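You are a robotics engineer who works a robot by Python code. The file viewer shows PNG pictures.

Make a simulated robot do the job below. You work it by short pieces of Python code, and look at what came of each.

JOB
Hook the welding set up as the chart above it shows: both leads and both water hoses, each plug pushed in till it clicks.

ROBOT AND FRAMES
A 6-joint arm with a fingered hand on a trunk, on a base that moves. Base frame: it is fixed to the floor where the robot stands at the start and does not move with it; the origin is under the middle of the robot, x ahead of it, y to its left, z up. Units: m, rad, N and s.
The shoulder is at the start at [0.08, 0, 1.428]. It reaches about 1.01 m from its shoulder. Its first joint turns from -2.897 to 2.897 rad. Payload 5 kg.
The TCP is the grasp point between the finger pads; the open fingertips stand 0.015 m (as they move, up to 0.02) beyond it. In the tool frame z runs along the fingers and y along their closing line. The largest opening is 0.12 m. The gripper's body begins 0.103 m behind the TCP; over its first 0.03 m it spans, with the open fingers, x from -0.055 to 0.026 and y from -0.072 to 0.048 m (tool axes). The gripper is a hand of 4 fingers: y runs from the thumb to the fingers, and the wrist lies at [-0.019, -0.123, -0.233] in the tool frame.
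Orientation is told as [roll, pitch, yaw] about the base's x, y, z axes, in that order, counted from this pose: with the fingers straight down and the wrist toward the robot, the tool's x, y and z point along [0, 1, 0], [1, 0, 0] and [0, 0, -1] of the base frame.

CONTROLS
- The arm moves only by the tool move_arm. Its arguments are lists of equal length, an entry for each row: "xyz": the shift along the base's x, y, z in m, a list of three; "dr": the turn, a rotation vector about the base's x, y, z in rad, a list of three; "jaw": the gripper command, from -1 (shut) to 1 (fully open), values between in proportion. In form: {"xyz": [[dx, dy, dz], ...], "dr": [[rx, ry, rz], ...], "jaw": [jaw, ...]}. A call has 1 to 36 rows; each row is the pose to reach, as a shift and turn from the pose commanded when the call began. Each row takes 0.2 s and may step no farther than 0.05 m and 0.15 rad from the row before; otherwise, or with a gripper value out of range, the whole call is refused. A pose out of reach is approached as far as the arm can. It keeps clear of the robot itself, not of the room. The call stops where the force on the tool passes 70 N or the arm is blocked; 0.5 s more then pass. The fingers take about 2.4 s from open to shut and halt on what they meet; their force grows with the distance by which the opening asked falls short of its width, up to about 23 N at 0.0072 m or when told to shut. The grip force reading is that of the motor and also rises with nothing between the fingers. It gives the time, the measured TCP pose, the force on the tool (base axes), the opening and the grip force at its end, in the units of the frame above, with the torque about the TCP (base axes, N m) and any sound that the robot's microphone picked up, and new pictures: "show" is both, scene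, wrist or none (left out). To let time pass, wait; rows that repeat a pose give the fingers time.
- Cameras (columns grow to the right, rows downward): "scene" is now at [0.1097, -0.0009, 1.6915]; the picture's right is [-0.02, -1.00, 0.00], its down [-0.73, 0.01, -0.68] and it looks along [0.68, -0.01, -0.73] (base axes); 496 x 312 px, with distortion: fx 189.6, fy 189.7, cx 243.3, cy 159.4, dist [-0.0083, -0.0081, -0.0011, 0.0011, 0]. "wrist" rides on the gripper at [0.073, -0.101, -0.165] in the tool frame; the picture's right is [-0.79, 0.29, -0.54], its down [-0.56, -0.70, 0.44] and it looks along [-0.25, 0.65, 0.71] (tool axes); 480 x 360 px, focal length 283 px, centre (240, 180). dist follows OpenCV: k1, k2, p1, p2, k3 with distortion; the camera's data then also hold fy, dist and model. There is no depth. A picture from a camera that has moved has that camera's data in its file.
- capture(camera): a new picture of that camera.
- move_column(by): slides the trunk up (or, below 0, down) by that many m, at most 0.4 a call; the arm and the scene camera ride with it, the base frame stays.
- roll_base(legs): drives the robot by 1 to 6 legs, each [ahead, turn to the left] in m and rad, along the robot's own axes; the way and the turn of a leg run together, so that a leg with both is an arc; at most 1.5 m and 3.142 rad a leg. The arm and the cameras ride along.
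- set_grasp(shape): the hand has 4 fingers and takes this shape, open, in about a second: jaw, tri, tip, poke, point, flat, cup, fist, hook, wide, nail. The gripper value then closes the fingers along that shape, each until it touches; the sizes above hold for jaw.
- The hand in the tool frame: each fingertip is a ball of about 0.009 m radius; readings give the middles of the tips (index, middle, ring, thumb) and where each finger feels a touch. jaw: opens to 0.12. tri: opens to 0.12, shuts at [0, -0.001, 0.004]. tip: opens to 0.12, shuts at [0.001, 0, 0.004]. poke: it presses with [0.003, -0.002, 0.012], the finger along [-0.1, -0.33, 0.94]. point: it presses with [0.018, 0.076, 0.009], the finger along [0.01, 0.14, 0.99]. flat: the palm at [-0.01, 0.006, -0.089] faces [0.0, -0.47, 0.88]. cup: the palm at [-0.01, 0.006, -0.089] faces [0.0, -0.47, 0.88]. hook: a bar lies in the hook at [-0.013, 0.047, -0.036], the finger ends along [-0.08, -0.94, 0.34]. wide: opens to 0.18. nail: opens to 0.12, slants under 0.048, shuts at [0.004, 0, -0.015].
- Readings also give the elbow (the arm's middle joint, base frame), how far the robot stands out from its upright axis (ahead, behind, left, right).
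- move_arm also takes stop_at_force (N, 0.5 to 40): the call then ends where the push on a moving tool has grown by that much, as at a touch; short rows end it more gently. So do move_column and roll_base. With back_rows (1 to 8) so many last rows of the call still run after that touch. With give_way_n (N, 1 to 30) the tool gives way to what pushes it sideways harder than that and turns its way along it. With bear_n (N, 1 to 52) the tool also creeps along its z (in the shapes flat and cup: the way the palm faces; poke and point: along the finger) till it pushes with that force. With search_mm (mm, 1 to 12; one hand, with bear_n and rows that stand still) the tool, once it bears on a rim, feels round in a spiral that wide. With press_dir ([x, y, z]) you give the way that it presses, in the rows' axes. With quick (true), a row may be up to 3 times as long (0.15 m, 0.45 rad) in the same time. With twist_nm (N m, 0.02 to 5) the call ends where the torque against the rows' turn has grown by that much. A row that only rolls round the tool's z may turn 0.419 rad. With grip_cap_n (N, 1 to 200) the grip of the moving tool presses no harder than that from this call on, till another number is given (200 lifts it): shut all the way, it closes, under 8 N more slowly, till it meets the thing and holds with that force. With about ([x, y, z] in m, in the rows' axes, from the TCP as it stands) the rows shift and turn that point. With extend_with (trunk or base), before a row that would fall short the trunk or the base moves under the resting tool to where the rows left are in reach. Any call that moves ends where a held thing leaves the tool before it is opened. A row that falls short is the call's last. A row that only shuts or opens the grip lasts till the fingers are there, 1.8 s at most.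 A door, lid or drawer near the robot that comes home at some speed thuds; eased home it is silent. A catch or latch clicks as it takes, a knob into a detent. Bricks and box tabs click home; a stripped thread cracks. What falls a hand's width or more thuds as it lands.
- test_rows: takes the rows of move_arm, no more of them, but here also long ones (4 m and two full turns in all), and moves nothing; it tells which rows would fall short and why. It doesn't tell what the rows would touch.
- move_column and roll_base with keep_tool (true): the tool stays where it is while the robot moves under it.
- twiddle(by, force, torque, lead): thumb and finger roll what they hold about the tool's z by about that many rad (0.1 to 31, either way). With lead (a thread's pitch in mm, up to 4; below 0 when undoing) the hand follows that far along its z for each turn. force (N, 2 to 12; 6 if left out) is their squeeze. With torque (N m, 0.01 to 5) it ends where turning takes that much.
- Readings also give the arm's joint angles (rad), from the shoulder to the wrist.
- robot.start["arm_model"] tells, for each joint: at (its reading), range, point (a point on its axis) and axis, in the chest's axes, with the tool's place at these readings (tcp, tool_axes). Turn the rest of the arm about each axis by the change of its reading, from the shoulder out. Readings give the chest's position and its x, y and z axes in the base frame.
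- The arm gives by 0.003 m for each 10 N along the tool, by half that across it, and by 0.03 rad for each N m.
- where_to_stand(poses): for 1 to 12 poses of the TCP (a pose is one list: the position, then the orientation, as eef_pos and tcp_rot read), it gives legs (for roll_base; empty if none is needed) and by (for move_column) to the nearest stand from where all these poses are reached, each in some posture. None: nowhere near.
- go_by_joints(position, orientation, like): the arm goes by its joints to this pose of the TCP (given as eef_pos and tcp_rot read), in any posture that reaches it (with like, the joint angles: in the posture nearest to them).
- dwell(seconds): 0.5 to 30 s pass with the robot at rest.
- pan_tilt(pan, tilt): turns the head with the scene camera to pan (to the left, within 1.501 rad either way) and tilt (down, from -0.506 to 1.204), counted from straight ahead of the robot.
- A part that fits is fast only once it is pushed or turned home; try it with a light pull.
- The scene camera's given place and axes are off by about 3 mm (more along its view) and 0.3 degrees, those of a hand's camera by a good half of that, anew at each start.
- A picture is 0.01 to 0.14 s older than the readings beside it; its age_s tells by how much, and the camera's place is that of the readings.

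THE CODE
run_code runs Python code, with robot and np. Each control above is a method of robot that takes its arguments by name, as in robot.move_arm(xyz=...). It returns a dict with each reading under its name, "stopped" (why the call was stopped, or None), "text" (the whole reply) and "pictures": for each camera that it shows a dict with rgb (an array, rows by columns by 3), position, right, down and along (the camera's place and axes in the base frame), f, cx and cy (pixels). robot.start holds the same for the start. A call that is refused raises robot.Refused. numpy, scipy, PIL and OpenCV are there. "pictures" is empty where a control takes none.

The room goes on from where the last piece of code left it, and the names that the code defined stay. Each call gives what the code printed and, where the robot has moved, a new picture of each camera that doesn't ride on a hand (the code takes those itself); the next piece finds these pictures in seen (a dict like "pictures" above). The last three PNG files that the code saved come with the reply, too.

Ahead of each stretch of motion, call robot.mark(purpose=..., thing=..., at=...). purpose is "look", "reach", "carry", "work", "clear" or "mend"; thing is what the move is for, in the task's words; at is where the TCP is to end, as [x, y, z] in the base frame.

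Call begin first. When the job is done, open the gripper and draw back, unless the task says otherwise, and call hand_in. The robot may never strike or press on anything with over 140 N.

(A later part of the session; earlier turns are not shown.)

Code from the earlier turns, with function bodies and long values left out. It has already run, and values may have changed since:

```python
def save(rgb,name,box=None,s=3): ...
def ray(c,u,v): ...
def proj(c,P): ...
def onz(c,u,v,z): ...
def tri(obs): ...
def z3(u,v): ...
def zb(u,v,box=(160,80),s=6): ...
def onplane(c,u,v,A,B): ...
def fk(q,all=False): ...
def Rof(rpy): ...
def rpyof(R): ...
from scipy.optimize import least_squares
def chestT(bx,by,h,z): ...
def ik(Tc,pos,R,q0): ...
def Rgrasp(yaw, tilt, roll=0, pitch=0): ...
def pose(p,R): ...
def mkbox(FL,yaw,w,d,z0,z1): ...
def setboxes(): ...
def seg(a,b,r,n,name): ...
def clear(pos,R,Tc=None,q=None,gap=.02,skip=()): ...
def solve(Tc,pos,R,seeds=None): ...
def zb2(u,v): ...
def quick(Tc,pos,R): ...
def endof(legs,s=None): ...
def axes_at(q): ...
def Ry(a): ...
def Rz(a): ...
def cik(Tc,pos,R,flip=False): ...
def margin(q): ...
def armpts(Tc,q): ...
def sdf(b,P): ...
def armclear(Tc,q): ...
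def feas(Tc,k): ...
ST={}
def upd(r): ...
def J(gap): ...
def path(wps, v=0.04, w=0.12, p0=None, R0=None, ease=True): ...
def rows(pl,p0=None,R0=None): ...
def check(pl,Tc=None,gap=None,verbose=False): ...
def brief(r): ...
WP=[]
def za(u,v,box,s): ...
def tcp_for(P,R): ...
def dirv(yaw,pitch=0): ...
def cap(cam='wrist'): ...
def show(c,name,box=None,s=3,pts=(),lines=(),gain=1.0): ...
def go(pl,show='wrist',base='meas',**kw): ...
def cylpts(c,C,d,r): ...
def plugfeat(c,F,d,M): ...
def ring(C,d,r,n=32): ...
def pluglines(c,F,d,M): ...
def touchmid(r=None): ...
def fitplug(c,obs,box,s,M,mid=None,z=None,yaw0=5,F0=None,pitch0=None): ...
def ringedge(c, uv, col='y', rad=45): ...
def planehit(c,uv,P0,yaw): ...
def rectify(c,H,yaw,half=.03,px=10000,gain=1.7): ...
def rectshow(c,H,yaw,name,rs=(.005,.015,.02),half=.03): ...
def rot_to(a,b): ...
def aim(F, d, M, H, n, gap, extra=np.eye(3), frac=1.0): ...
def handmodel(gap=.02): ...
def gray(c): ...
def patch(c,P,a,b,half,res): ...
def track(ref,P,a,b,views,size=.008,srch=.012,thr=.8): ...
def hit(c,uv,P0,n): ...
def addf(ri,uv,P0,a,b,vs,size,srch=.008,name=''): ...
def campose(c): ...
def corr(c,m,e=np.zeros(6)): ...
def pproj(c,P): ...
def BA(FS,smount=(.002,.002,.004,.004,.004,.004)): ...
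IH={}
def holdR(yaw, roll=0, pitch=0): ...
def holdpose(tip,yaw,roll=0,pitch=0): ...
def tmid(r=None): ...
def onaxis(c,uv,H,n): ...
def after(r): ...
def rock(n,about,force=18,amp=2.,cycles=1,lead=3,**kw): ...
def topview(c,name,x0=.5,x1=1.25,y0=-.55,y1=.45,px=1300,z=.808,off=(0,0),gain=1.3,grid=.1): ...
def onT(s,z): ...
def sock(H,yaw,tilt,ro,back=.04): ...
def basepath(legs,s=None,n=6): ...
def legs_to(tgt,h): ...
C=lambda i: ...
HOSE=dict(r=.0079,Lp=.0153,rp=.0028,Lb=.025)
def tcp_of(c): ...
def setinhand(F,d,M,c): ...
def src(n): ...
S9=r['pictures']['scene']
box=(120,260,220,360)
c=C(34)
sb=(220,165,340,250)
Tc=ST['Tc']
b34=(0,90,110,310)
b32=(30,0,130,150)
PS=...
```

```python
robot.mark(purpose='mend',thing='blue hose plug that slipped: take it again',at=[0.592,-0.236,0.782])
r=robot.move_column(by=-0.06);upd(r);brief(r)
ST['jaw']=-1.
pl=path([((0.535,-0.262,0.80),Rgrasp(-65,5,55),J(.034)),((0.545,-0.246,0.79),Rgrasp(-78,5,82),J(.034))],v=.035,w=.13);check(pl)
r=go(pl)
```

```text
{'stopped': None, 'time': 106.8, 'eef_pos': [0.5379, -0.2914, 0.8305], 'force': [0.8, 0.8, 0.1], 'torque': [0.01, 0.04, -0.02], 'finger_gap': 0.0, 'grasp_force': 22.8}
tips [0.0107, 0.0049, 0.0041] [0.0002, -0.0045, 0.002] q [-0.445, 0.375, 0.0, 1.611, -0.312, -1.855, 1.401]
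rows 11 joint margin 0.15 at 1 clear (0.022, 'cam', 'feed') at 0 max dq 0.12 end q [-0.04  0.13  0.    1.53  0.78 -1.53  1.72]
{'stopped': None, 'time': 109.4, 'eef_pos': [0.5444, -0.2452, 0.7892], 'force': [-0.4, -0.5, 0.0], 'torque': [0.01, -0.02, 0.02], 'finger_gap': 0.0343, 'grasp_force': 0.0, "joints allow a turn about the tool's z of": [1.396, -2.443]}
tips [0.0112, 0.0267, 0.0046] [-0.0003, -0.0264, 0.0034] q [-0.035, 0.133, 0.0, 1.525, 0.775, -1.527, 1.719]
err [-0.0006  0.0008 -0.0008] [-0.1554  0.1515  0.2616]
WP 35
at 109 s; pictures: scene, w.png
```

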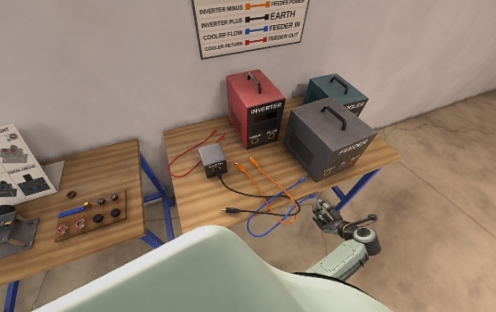

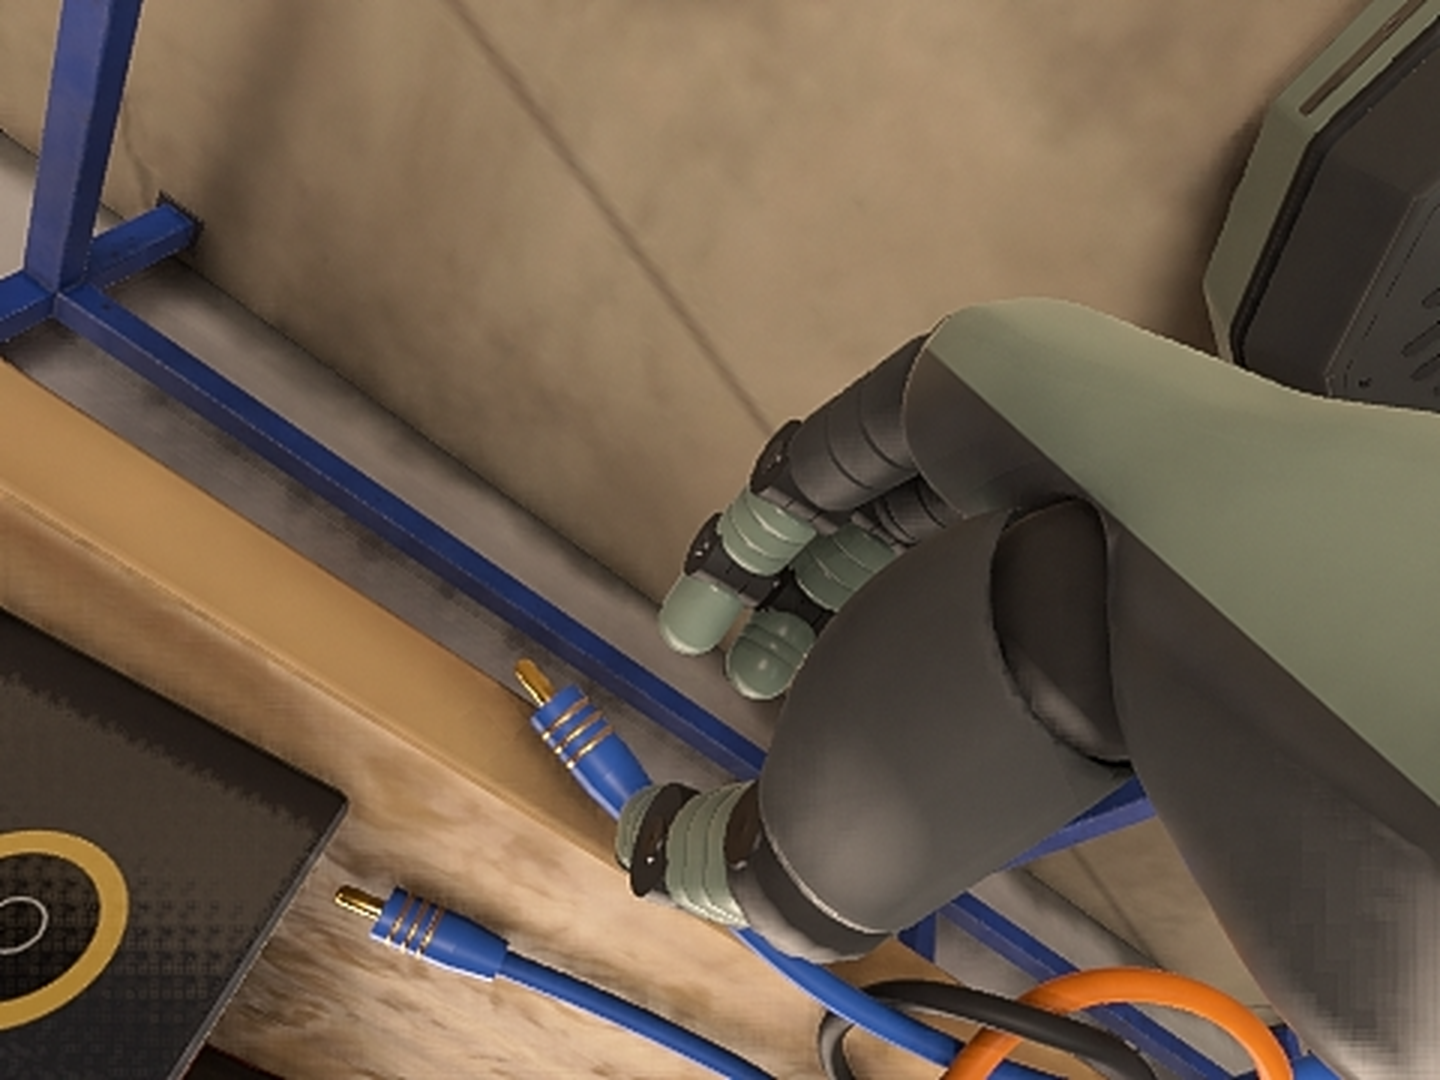

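```python
c=C(35)
show(c,'a.png',box=(150,200,250,300),s=8,gain=1.3)
show(c,'b.png',box=(230,290,460,360),s=6,gain=1.5)
show(c,'c.png',box=(0,260,130,360),s=8,gain=1.5)
```

```text
at 109 s; pictures: a.png, b.png, c.png
```

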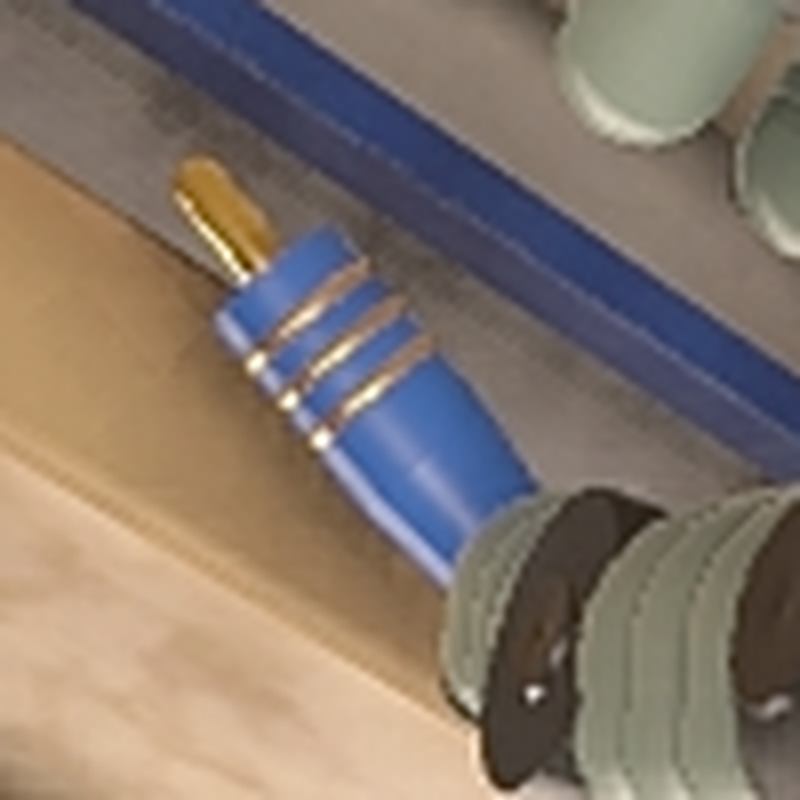

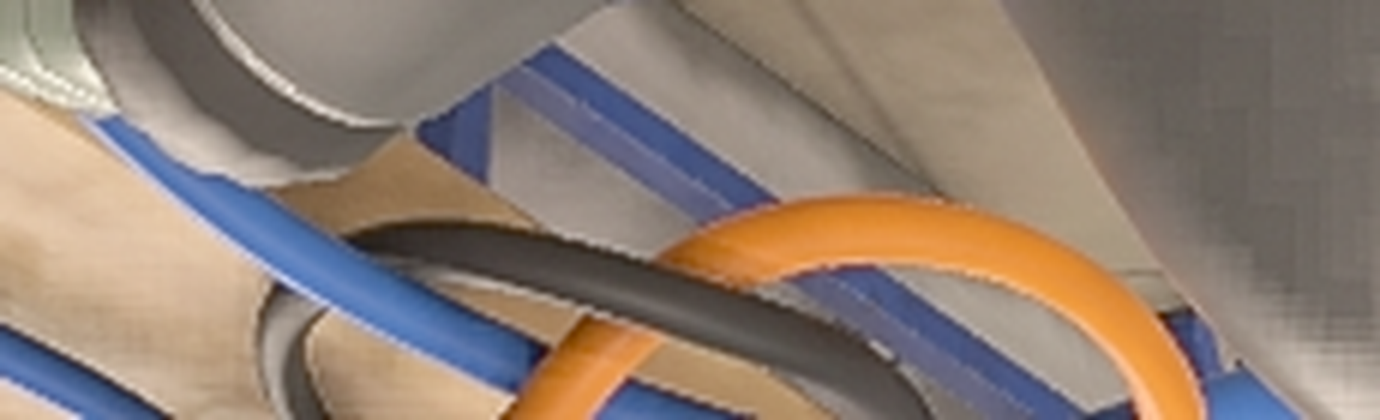

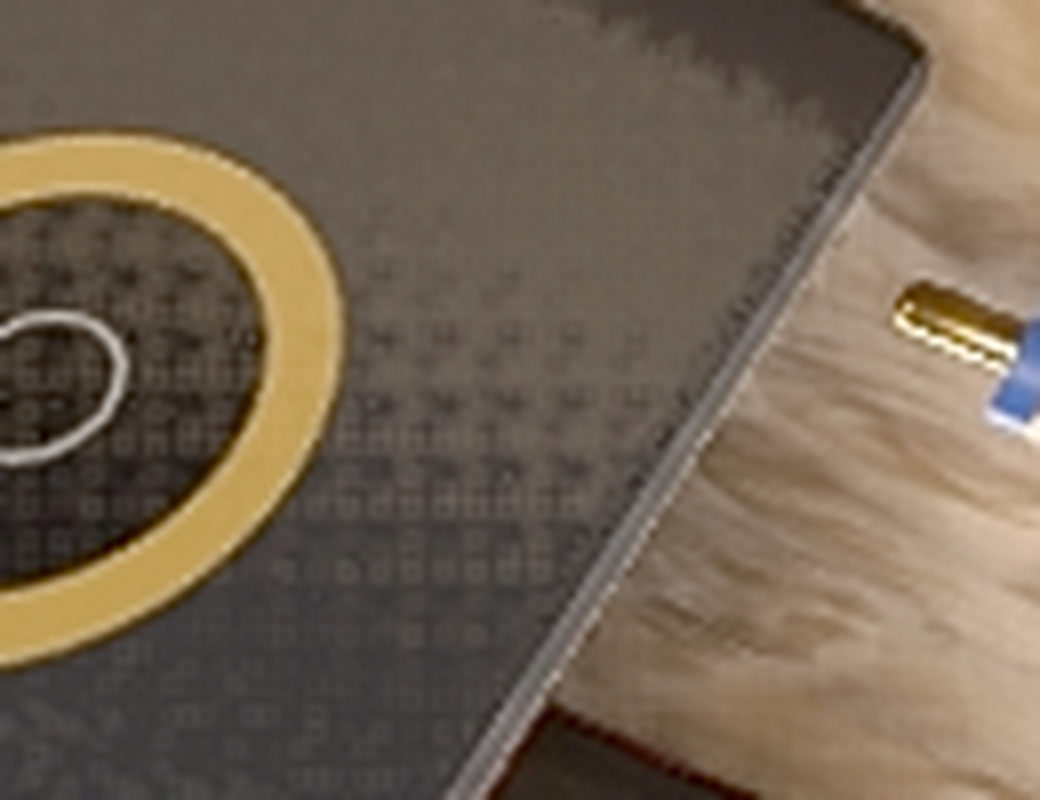

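```python
def fit2(views,M,F0,yaw0,pitch0=0):
    V=[(c,{k:np.array(za(*v,box,s)) for k,v in o.items()}) for c,o,box,s in views]
    def res(x):
        d=dirv(x[3],x[4]);e=[]
        for c,ob in V:
            f=plugfeat(c,x[:3],d,M)
            for k,v in ob.items(): e+=list((proj(c,f[k])-v)/.5)
        return np.array(e)
    s_=least_squares(res,np.r_[F0,yaw0,pitch0],x_scale=[.001,.001,.001,1,1]);x=s_.x
    print('F',x[:3],'yaw %.1f pitch %.1f'%(x[3],x[4]),'sd',np.sqrt(np.diag(np.linalg.inv(s_.jac.T@s_.jac))),'res',s_.fun.round(1))
    return x[:3],dirv(x[3],x[4])
b35=(150,200,250,300)
F,d=fit2([(C(34),dict(tip=(208,143),fu=(322,208),fl=(204,276)),box,8),(C(35),dict(tip=(186,163),fu=(340,226),fl=(214,315)),b35,8)],HOSE,(.596,-.26,.77),-78)
show(C(35),'a.png',box=b35,s=8,gain=1.3,lines=pluglines(C(35),F,d,HOSE))
show(C(34),'b.png',box=box,s=8,gain=1.3,lines=pluglines(C(34),F,d,HOSE))
bp=(0,260,130,360)
HPW,e=tri([(C(34),*za(246,728,b34,5)),(C(32),*za(272,638,b32,6)),(C(35),*za(35,388,bp,8))]);print('POWER',HPW,e)
rectshow(C(35),HPW,8.8,'c.png',rs=(.005,.0155,.0205))
print('corner',tri([(C(34),*za(432,1005,b34,5)),(C(35),*za(928,62,bp,8))]))
print('lower edge',[planehit(C(35),za(*p,b35,8),(.606,-.2663,.8),6) for p in [(0,142),(225,280)]],'upper',[planehit(C(35),za(*p,b35,8),(.606,-.2663,.8),6) for p in [(0,445),(440,705)]])
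```

```text
F [ 0.597  -0.2623  0.7722] yaw -78.3 pitch -26.3 sd [0.0003 0.0002 0.0004 1.7289 1.9329] res [ 0.8 -0.2 -0.3 -0.9 -0.9  0.5  1.3  0.  -0.9 -1.   0.   1.2]
POWER [ 0.6517 -0.3301  0.8604] [0.0008, 0.0008, 0.0002]
corner (array([ 0.6474, -0.2846,  0.803 ]), [0.0004, 0.0004])
lower edge [array([ 0.6086, -0.2915,  0.7713]), array([ 0.6057, -0.2638,  0.7706])] upper [array([ 0.607 , -0.2762,  0.7998]), array([ 0.6016, -0.2241,  0.7995])]
at 109 s; pictures: a.png, b.png, c.png
```

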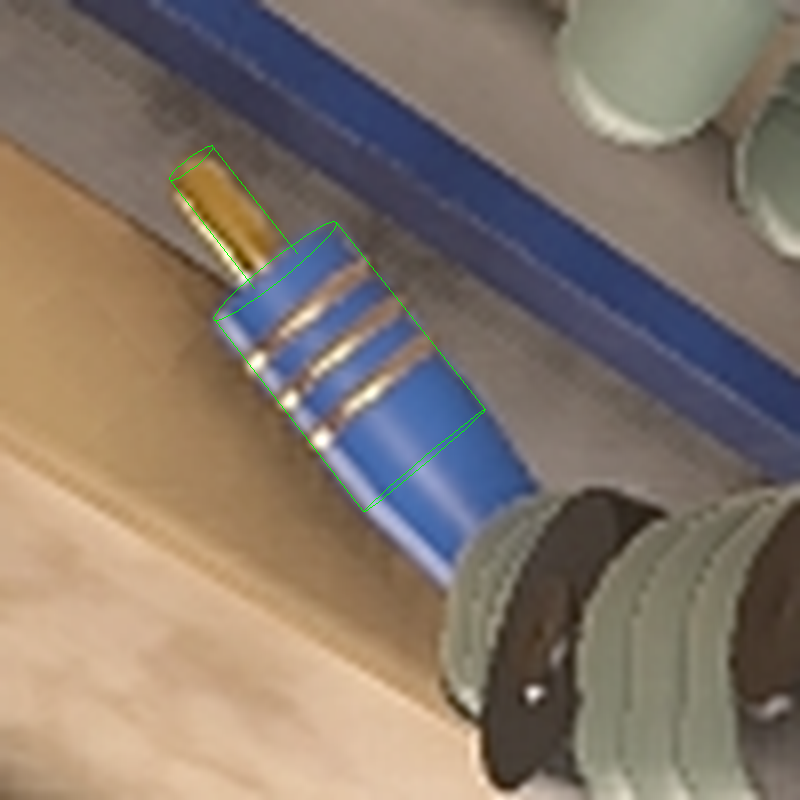

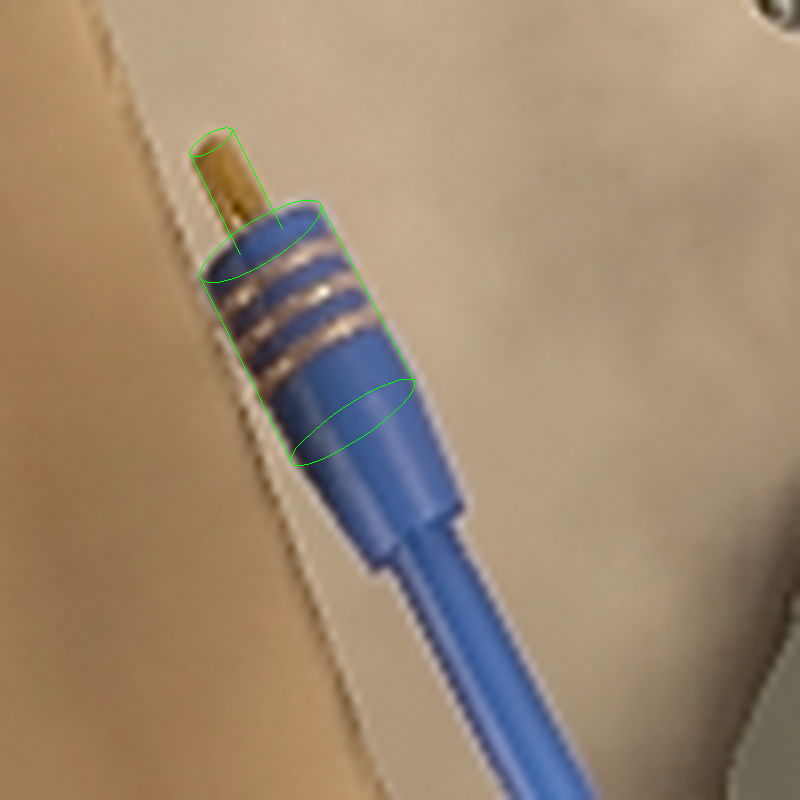

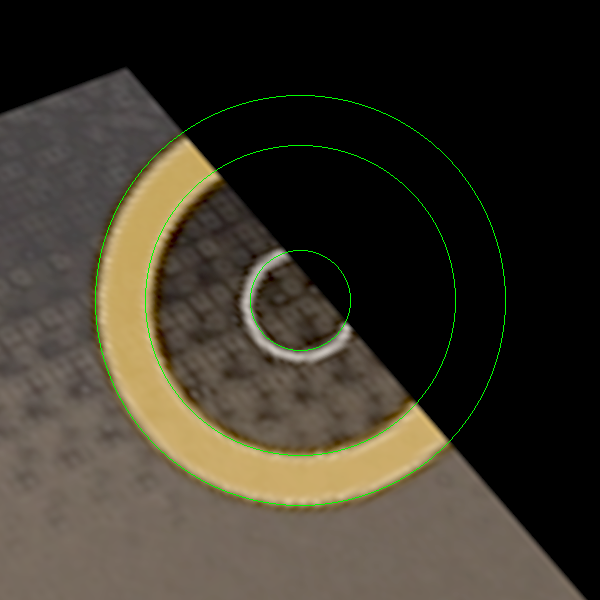

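```python
R=Rgrasp(-79,6,87,-25)
P=F-d*.027
pg=P-R@np.array([0.0005,-0.001,0.0045])
print(pg,R.T@d)
n=dirv(6)
for nm,t in (('idx',[.011,.016,.0045]),('mid',[-.011,.015,.005]),('th',[0,-.017,.0035])):
    w=pg+R@np.array(t);print(nm,w,(np.array([.6057,-.2638,0])-w)@n)
pl=path([(pg-n*.025,R,J(.03)),(pg,R,J(.03))],v=.018,w=.12);check(pl,verbose=False)
r=go(pl)
c=C(len(WP)-1);show(c,'w.png',box=(130,170,290,310),s=6,gain=1.3,lines=pluglines(c,F,d,HOSE))
```

```text
[ 0.5875 -0.2383  0.7839] [0.993  0.0224 0.1162]
idx [ 0.5906 -0.2412  0.7644] 0.012673711078366772
mid [ 0.5897 -0.2216  0.7744] 0.011531887422762926
th [ 0.5932 -0.2447  0.7989] 0.010457550481012734
rows 7 joint margin 0.31 at 4 clear (0.053, 'curl', 'table') at 6 max dq 0.07 end q [-0.09  0.29  0.    1.26  0.9  -1.65  2.03]
{'stopped': None, 'time': 111.3, 'eef_pos': [0.5878, -0.2382, 0.7834], 'force': [-0.8, -0.1, 0.6], 'torque': [0.0, -0.01, 0.0], 'finger_gap': 0.0288, 'grasp_force': 0.0, 'touch': [None, None, None, [0.0018, -0.0203, 0.0109]], "joints allow a turn about the tool's z of": [0.698, -2.618]}
tips [0.0099, 0.0238, 0.0049] [0.0001, -0.0247, 0.0042] q [-0.091, 0.284, 0.0, 1.262, 0.904, -1.653, 2.032]
err [ 0.0003  0.0001 -0.0005] [-0.0155 -0.227  -0.1886]
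WP 36
at 111 s; pictures: scene, w.png
```

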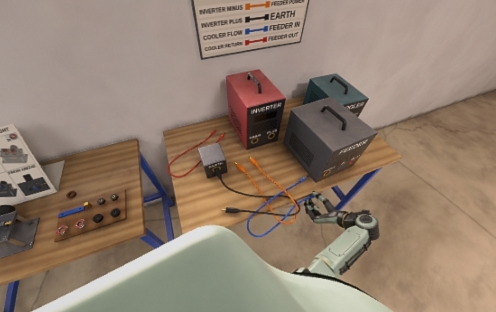

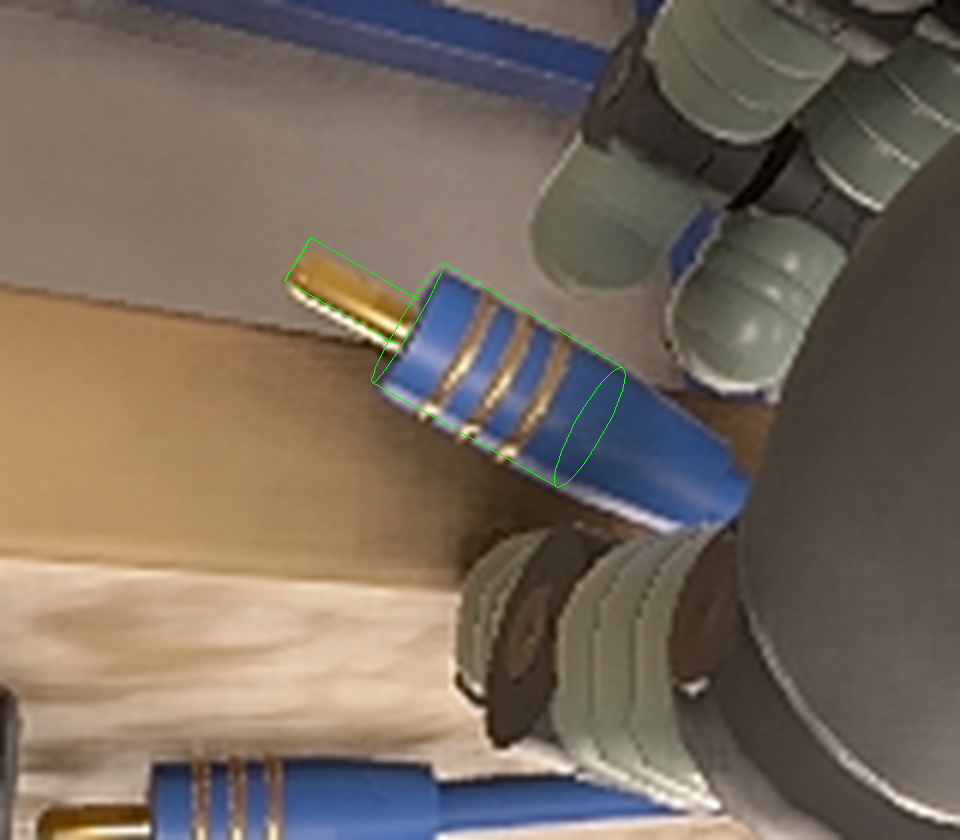

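```python
p1=ST['cp']-n*.002
r=go([(p1,R,J(.028))]+[(p1,R,-1.)]*4,base='cmd')
c=C(len(WP)-1);show(c,'w.png',box=(130,170,290,310),s=6,gain=1.3,lines=pluglines(c,F,d,HOSE))
```

```text
{'stopped': None, 'time': 113.5, 'eef_pos': [0.5867, -0.2407, 0.7839], 'force': [1.2, -2.0, 1.2], 'mean force': [0.6, -1.87, 1.47], 'torque': [0.0, 0.0, 0.01], 'finger_gap': 0.012, 'grasp_force': 22.6, 'touch': [[0.0113, 0.0038, 0.004], [-0.0107, 0.0055, -0.0001], None, [0.0015, -0.0109, 0.0037]], "joints allow a turn about the tool's z of": [0.698, -2.793]}
tips [0.011, 0.0086, 0.0049] [-0.0012, -0.0166, 0.0029] q [-0.089, 0.284, 0.0, 1.262, 0.904, -1.655, 2.032]
err [ 0.0012 -0.0022  0.    ] [ 0.0388 -0.2098 -0.3606]
WP 37
at 114 s; pictures: scene, w.png
```

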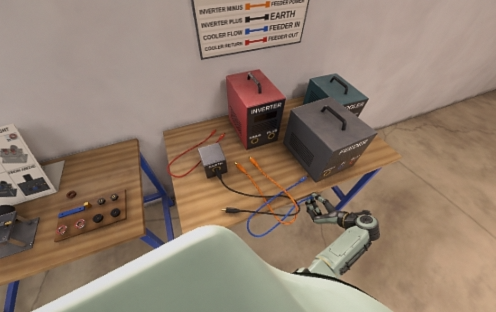

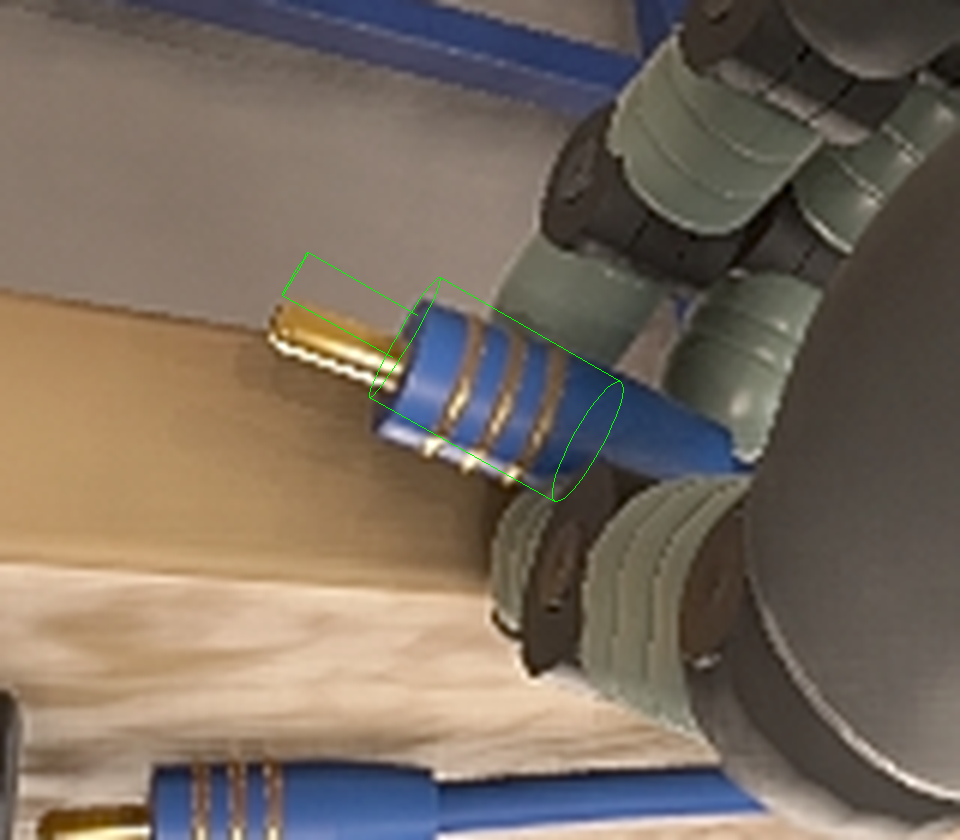

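```python
c=C(37);bx=(130,170,290,310)
print(ST['r']['fingertips'])
F,d=fitplug(c,dict(tip=(271,322),fu=(431,297),fl=(372,430)),bx,6,HOSE,mid=tmid(),yaw0=-80,pitch0=None)
setinhand(F,d,HOSE,c)
show(c,'w.png',box=(160,200,270,280),s=10,gain=1.3,lines=pluglines(c,F,d,HOSE))
show(c,'b.png',s=2.5,gain=1.3)
```

```text
[[0.011, 0.0086, 0.0049], [-0.0121, 0.0124, 0.0024], [-0.0332, -0.0073, -0.075], [-0.0012, -0.0166, 0.0029]]
F [ 0.593  -0.2659  0.7781] yaw -80.4 pitch -16.0 sd [ 0.0044  0.0029  0.0023 11.5408  6.5159] res [ 1.8 -1.3 -1.7  0.8 -0.4  1.2  1.2 -0.2  1.4]
pinch behind front 0.0249
in hand F [ 0.0303 -0.0103  0.0029] d [ 0.985  -0.1564  0.0732] tilt 4.3 skew 9.0
at 114 s; pictures: w.png, b.png
```

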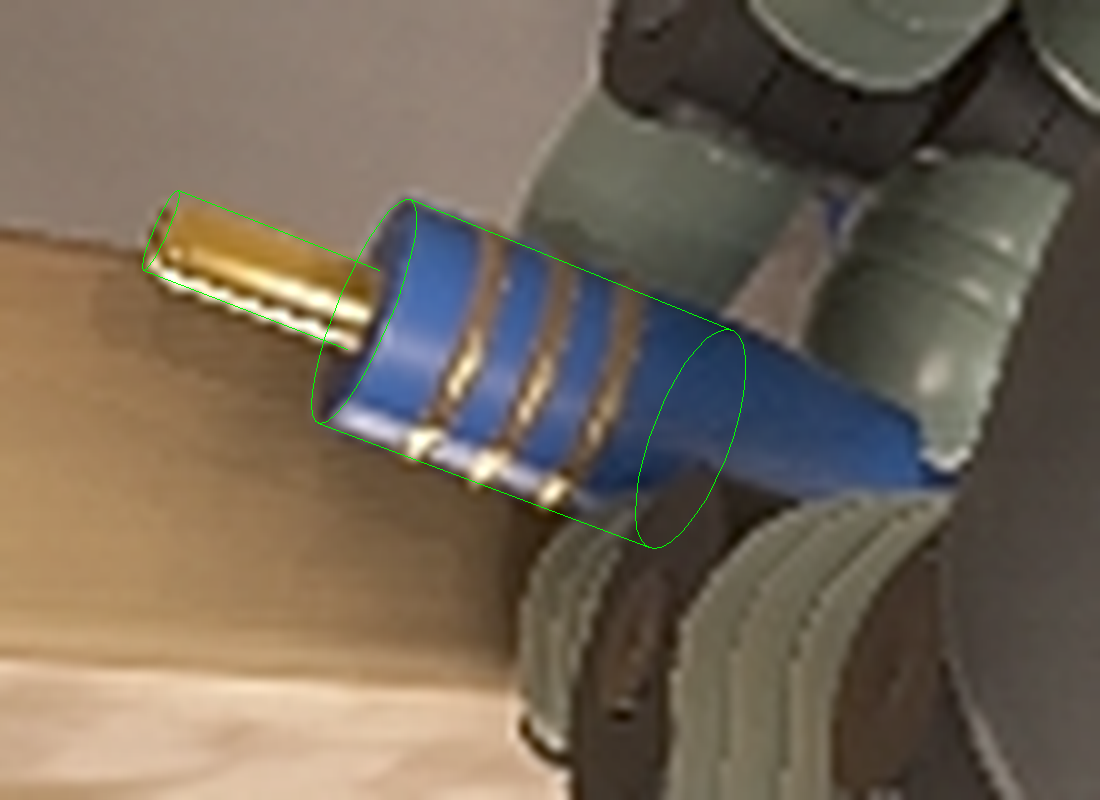

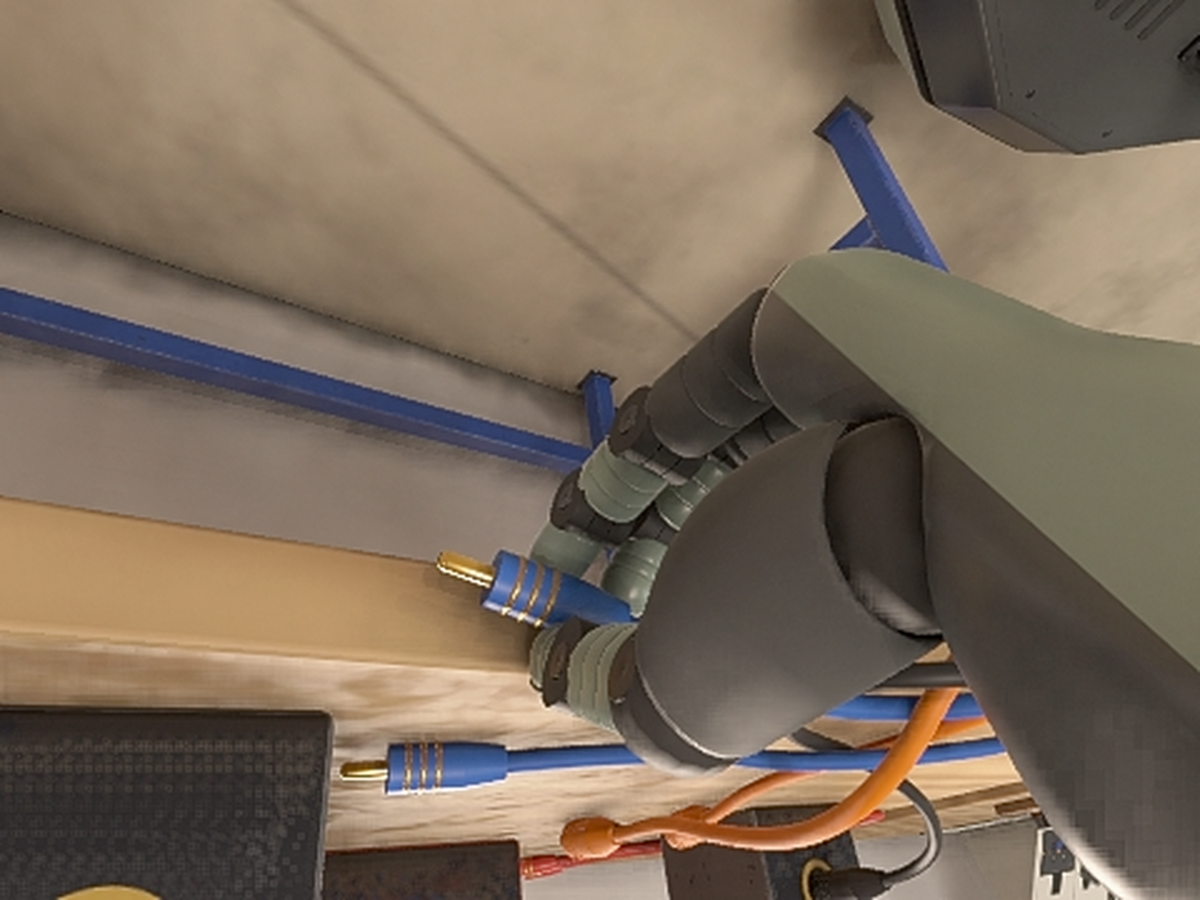

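```python
robot.mark(purpose='carry',thing='blue hose plug to FEEDER IN',at=[0.635,-0.418,0.862])
pl=path([((0.575,-0.262,0.80),holdR(-86,78,-8),-1),((0.574,-0.31,0.815),holdR(-89,62,0),-1),((0.574,-0.36,0.822),holdR(-90,50,2),-1)],v=.02,w=.12);check(pl)
r=go(pl,stop_at_force=8)
c=C(len(WP)-1);show(c,'w.png',s=2.5,gain=1.3)
r=robot.capture(camera='scene'); S9=r['pictures']['scene']
show(S9,'b.png',box=(210,150,360,255),s=8,gain=1.2)
```

```text
rows 9 joint margin 0.27 at 8 clear (0.05, 'thumb', 'feed') at 3 max dq 0.11 end q [-0.25  0.5   0.    1.35  0.21 -1.74  2.25]
{'stopped': "stopped in row 9: the force on the tool changed by as much as was asked; the commanded pose now lies on the row's line, as far along as the tool got", 'time': 119.3, 'eef_pos': [0.5732, -0.3472, 0.8208], 'force': [0.8, 4.7, -1.1], 'torque': [0.04, -0.04, -0.09], 'finger_gap': 0.01, 'grasp_force': 23.2, 'touch': [[0.0085, 0.0033, 0.0032], [-0.0121, 0.0073, 0.0016], None, [-0.0016, -0.0094, 0.0022]], "joints allow a turn about the tool's z of": [1.047, -1.92], 'stopped in row 9': "the force on the tool changed by as much as was asked; the commanded pose now lies on the row's line, as far along as the tool got"}
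tips [0.01, 0.01, 0.0063] [-0.0033, -0.0158, 0.0015] q [-0.246, 0.463, 0.0, 1.393, 0.237, -1.744, 2.255]
err [-0.0008  0.0128 -0.0012] [ 0.5305 -1.4287  0.3865]
WP 38
at 119 s; pictures: scene, w.png, b.png
```

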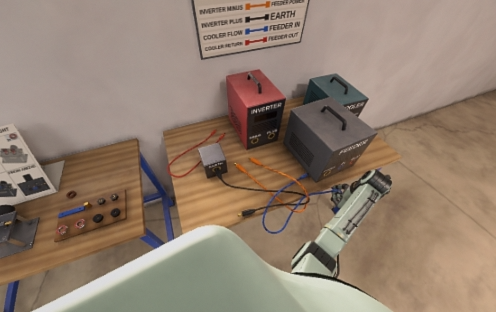

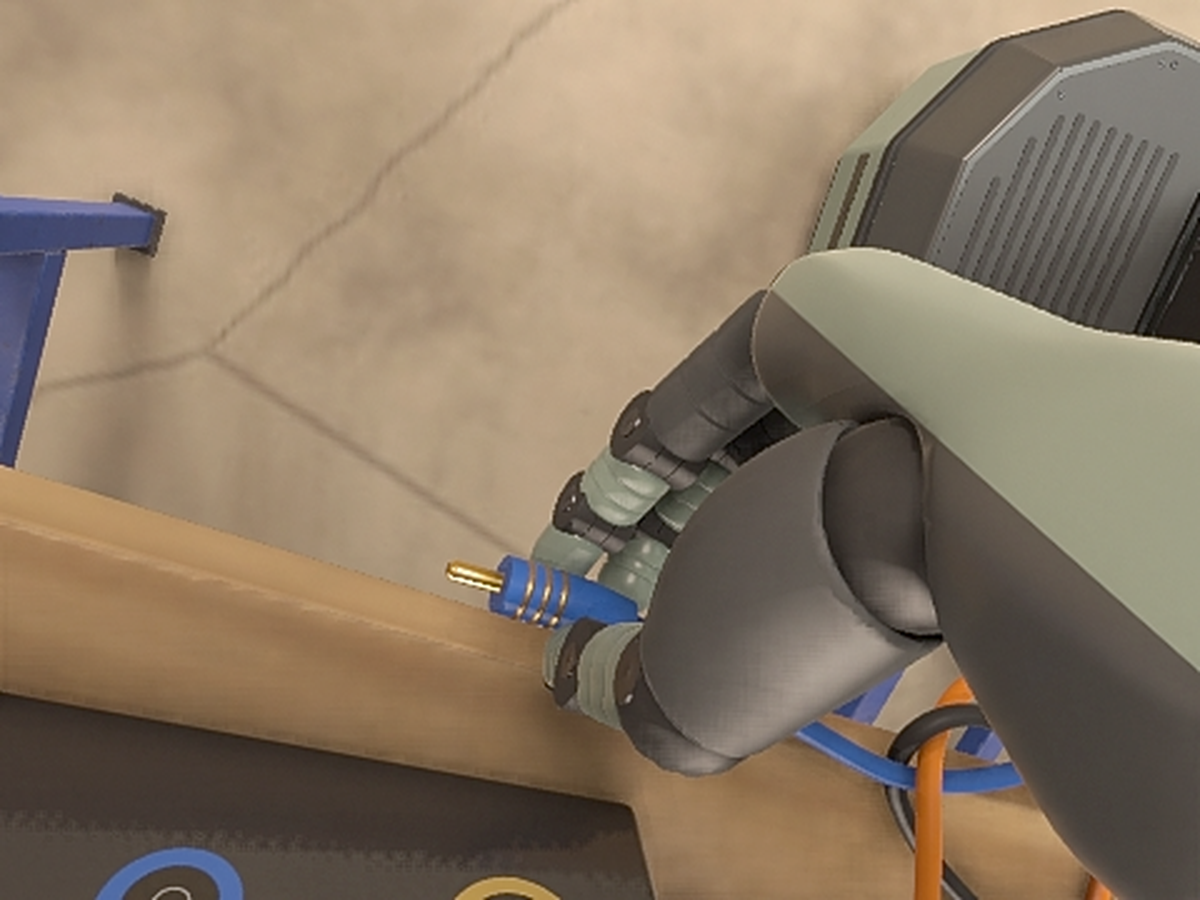

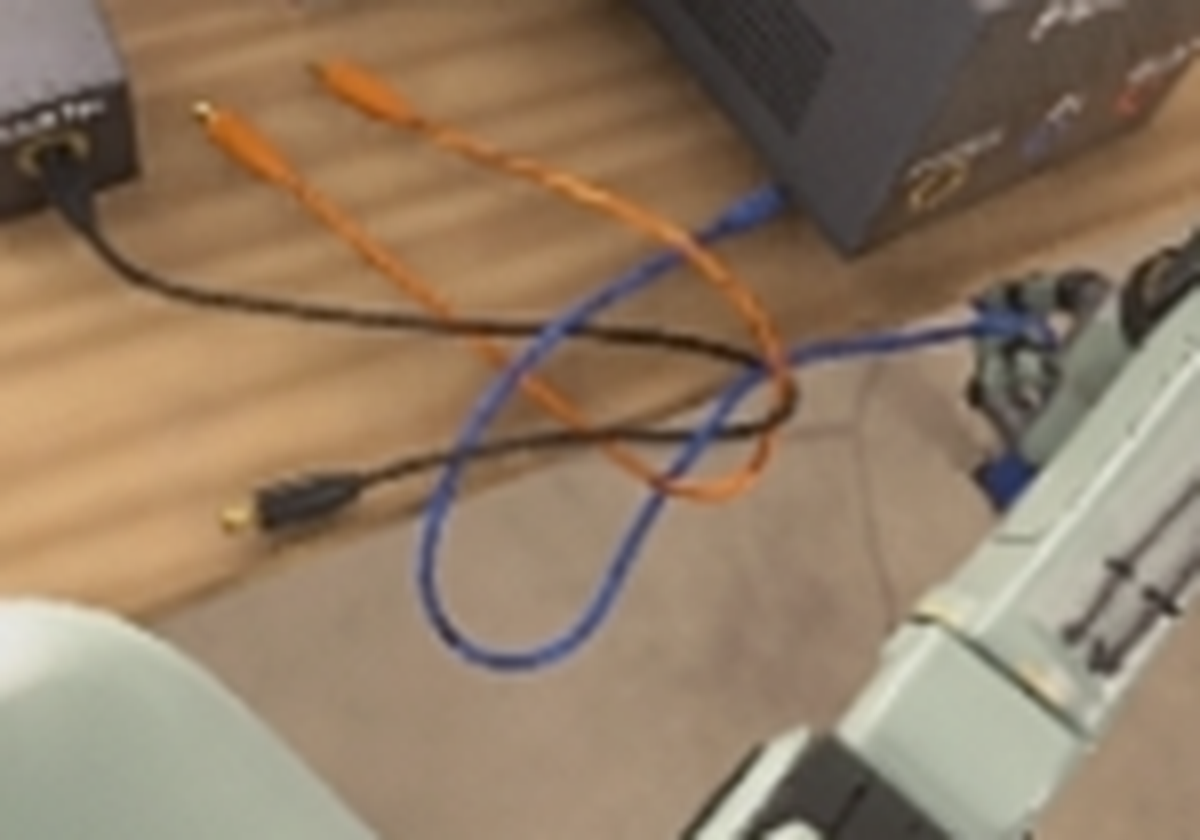

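```python
IH['d']=np.array([.99,-.10,.10]);IH['d']/=np.linalg.norm(IH['d'])
pl=path([((0.585,-0.375,0.817),holdR(-93,47,4),-1),((0.592,-0.41,0.817),holdR(-92,44,4),-1)],v=.015,w=.08);check(pl)
r=go(pl,stop_at_force=6)
c=C(len(WP)-1);show(c,'w.png',s=2.5,gain=1.3)
r=robot.capture(camera='scene'); S9=r['pictures']['scene']
show(S9,'b.png',box=(210,150,360,255),s=8,gain=1.2)
```

```text
rows 6 joint margin 0.28 at 0 clear (0.044, 'thumb', 'feed') at 3 max dq 0.08 end q [-0.3   0.62  0.    1.13  0.06 -1.61  2.27]
{'stopped': None, 'time': 122.4, 'eef_pos': [0.5925, -0.4074, 0.8173], 'force': [0.5, 7.3, -0.9], 'torque': [0.05, -0.02, -0.04], 'finger_gap': 0.0101, 'grasp_force': 22.8, 'touch': [[0.0095, 0.0034, 0.0036], [-0.0122, 0.0084, 0.0012], None, [-0.0025, -0.0092, 0.0027]], "joints allow a turn about the tool's z of": [0.873, -1.745]}
tips [0.0094, 0.0095, 0.0057] [-0.0033, -0.0158, 0.0015] q [-0.298, 0.621, 0.0, 1.136, 0.059, -1.62, 2.276]
err [0.0005 0.0026 0.0003] [ 0.2132 -0.0526  0.0529]
WP 39
at 123 s; pictures: scene, w.png, b.png
```

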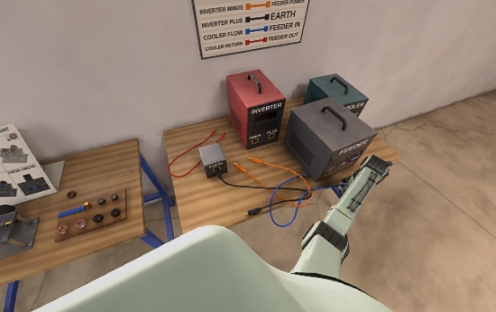

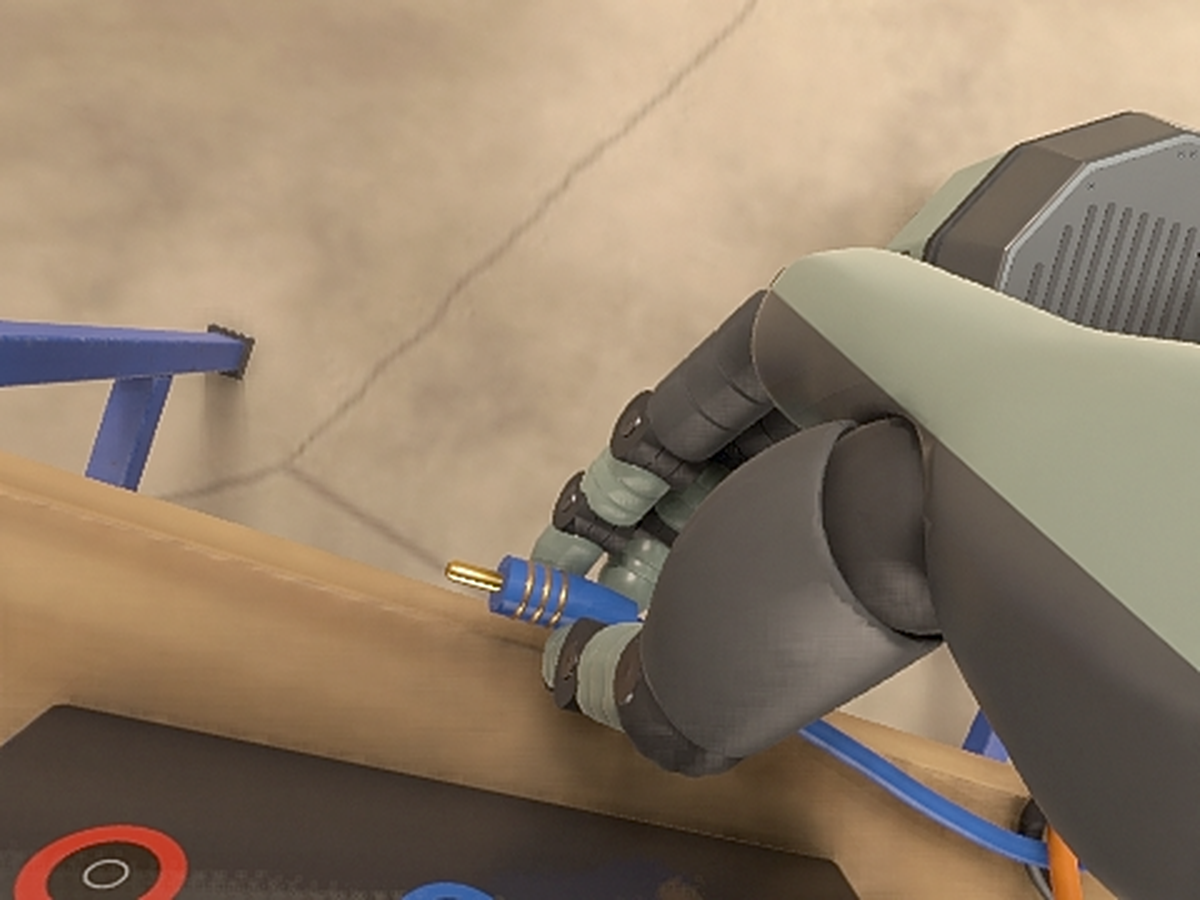

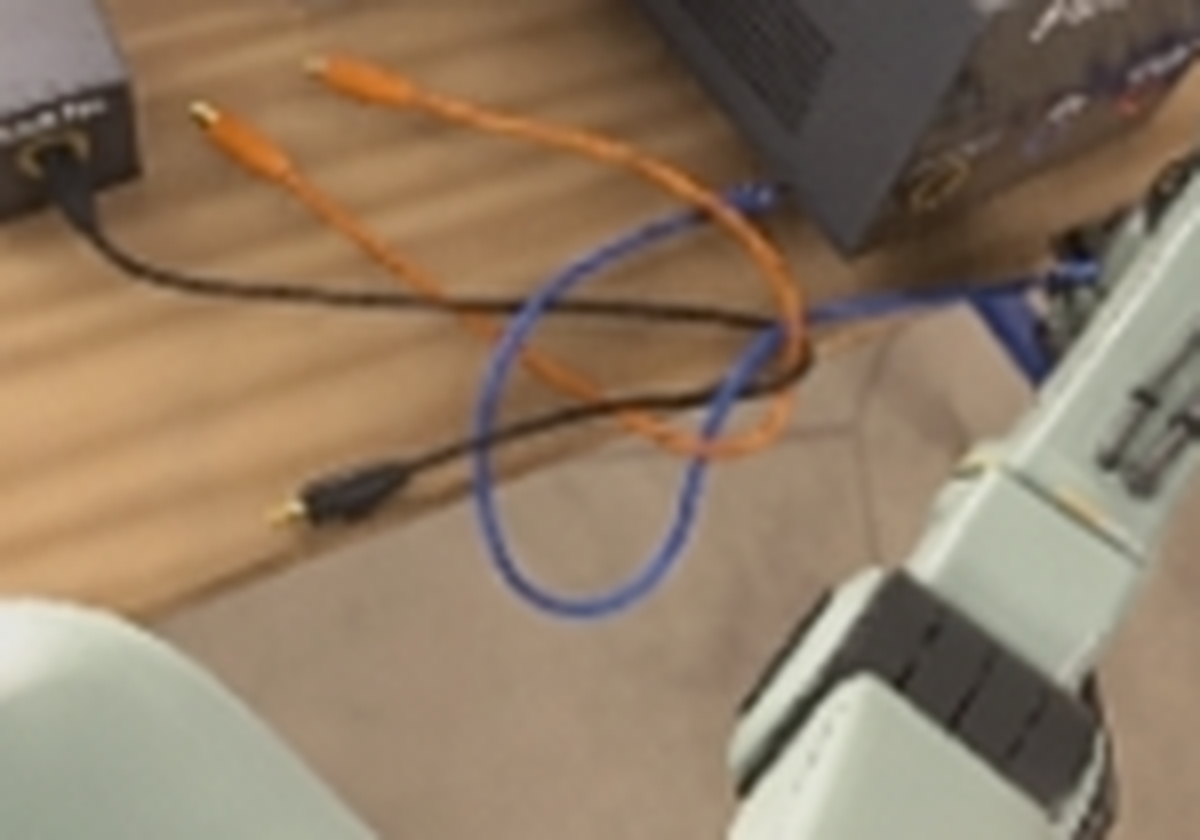

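```python
pl=path([((0.597,-0.46,0.819),holdR(-91,42,4),-1),((0.60,-0.52,0.821),holdR(-90,40,4),-1)],v=.02,w=.08);check(pl)
r=go(pl,stop_at_force=6)
c=C(len(WP)-1);show(c,'w.png',s=2.5,gain=1.3)
r=robot.capture(camera='scene'); S9=r['pictures']['scene']
show(S9,'b.png',box=(210,150,360,255),s=8,gain=1.2)
```

```text
rows 8 joint margin -9.00 at 5 clear (0.043, 'thumb', 'feed') at 0 max dq 0.17 end q None
{'stopped': None, 'time': 126.7, 'eef_pos': [0.5978, -0.4963, 0.8182], 'force': [1.9, 9.6, -1.0], 'torque': [0.05, -0.01, -0.07], 'finger_gap': 0.01, 'grasp_force': 23.4, 'touch': [[0.0089, 0.0045, 0.0039], [-0.0122, 0.008, 0.0008], None, [-0.0032, -0.0091, 0.0018]], 'out of reach, approached as far as the arm can': 'row 7 (row 7: the arm is stretched; short by 0.017 m and 0.017 rad)', "joints allow a turn about the tool's z of": [0.0, 0.0]}
tips [0.0094, 0.0095, 0.0057] [-0.0046, -0.0164, 0.002] q [-0.258, 1.089, 0.0, 0.223, 0.014, -1.204, 2.203]
err [-0.0022  0.0237 -0.0028] [-0.0008 -0.6306 -0.6129]
WP 40
at 127 s; pictures: scene, w.png, b.png
```

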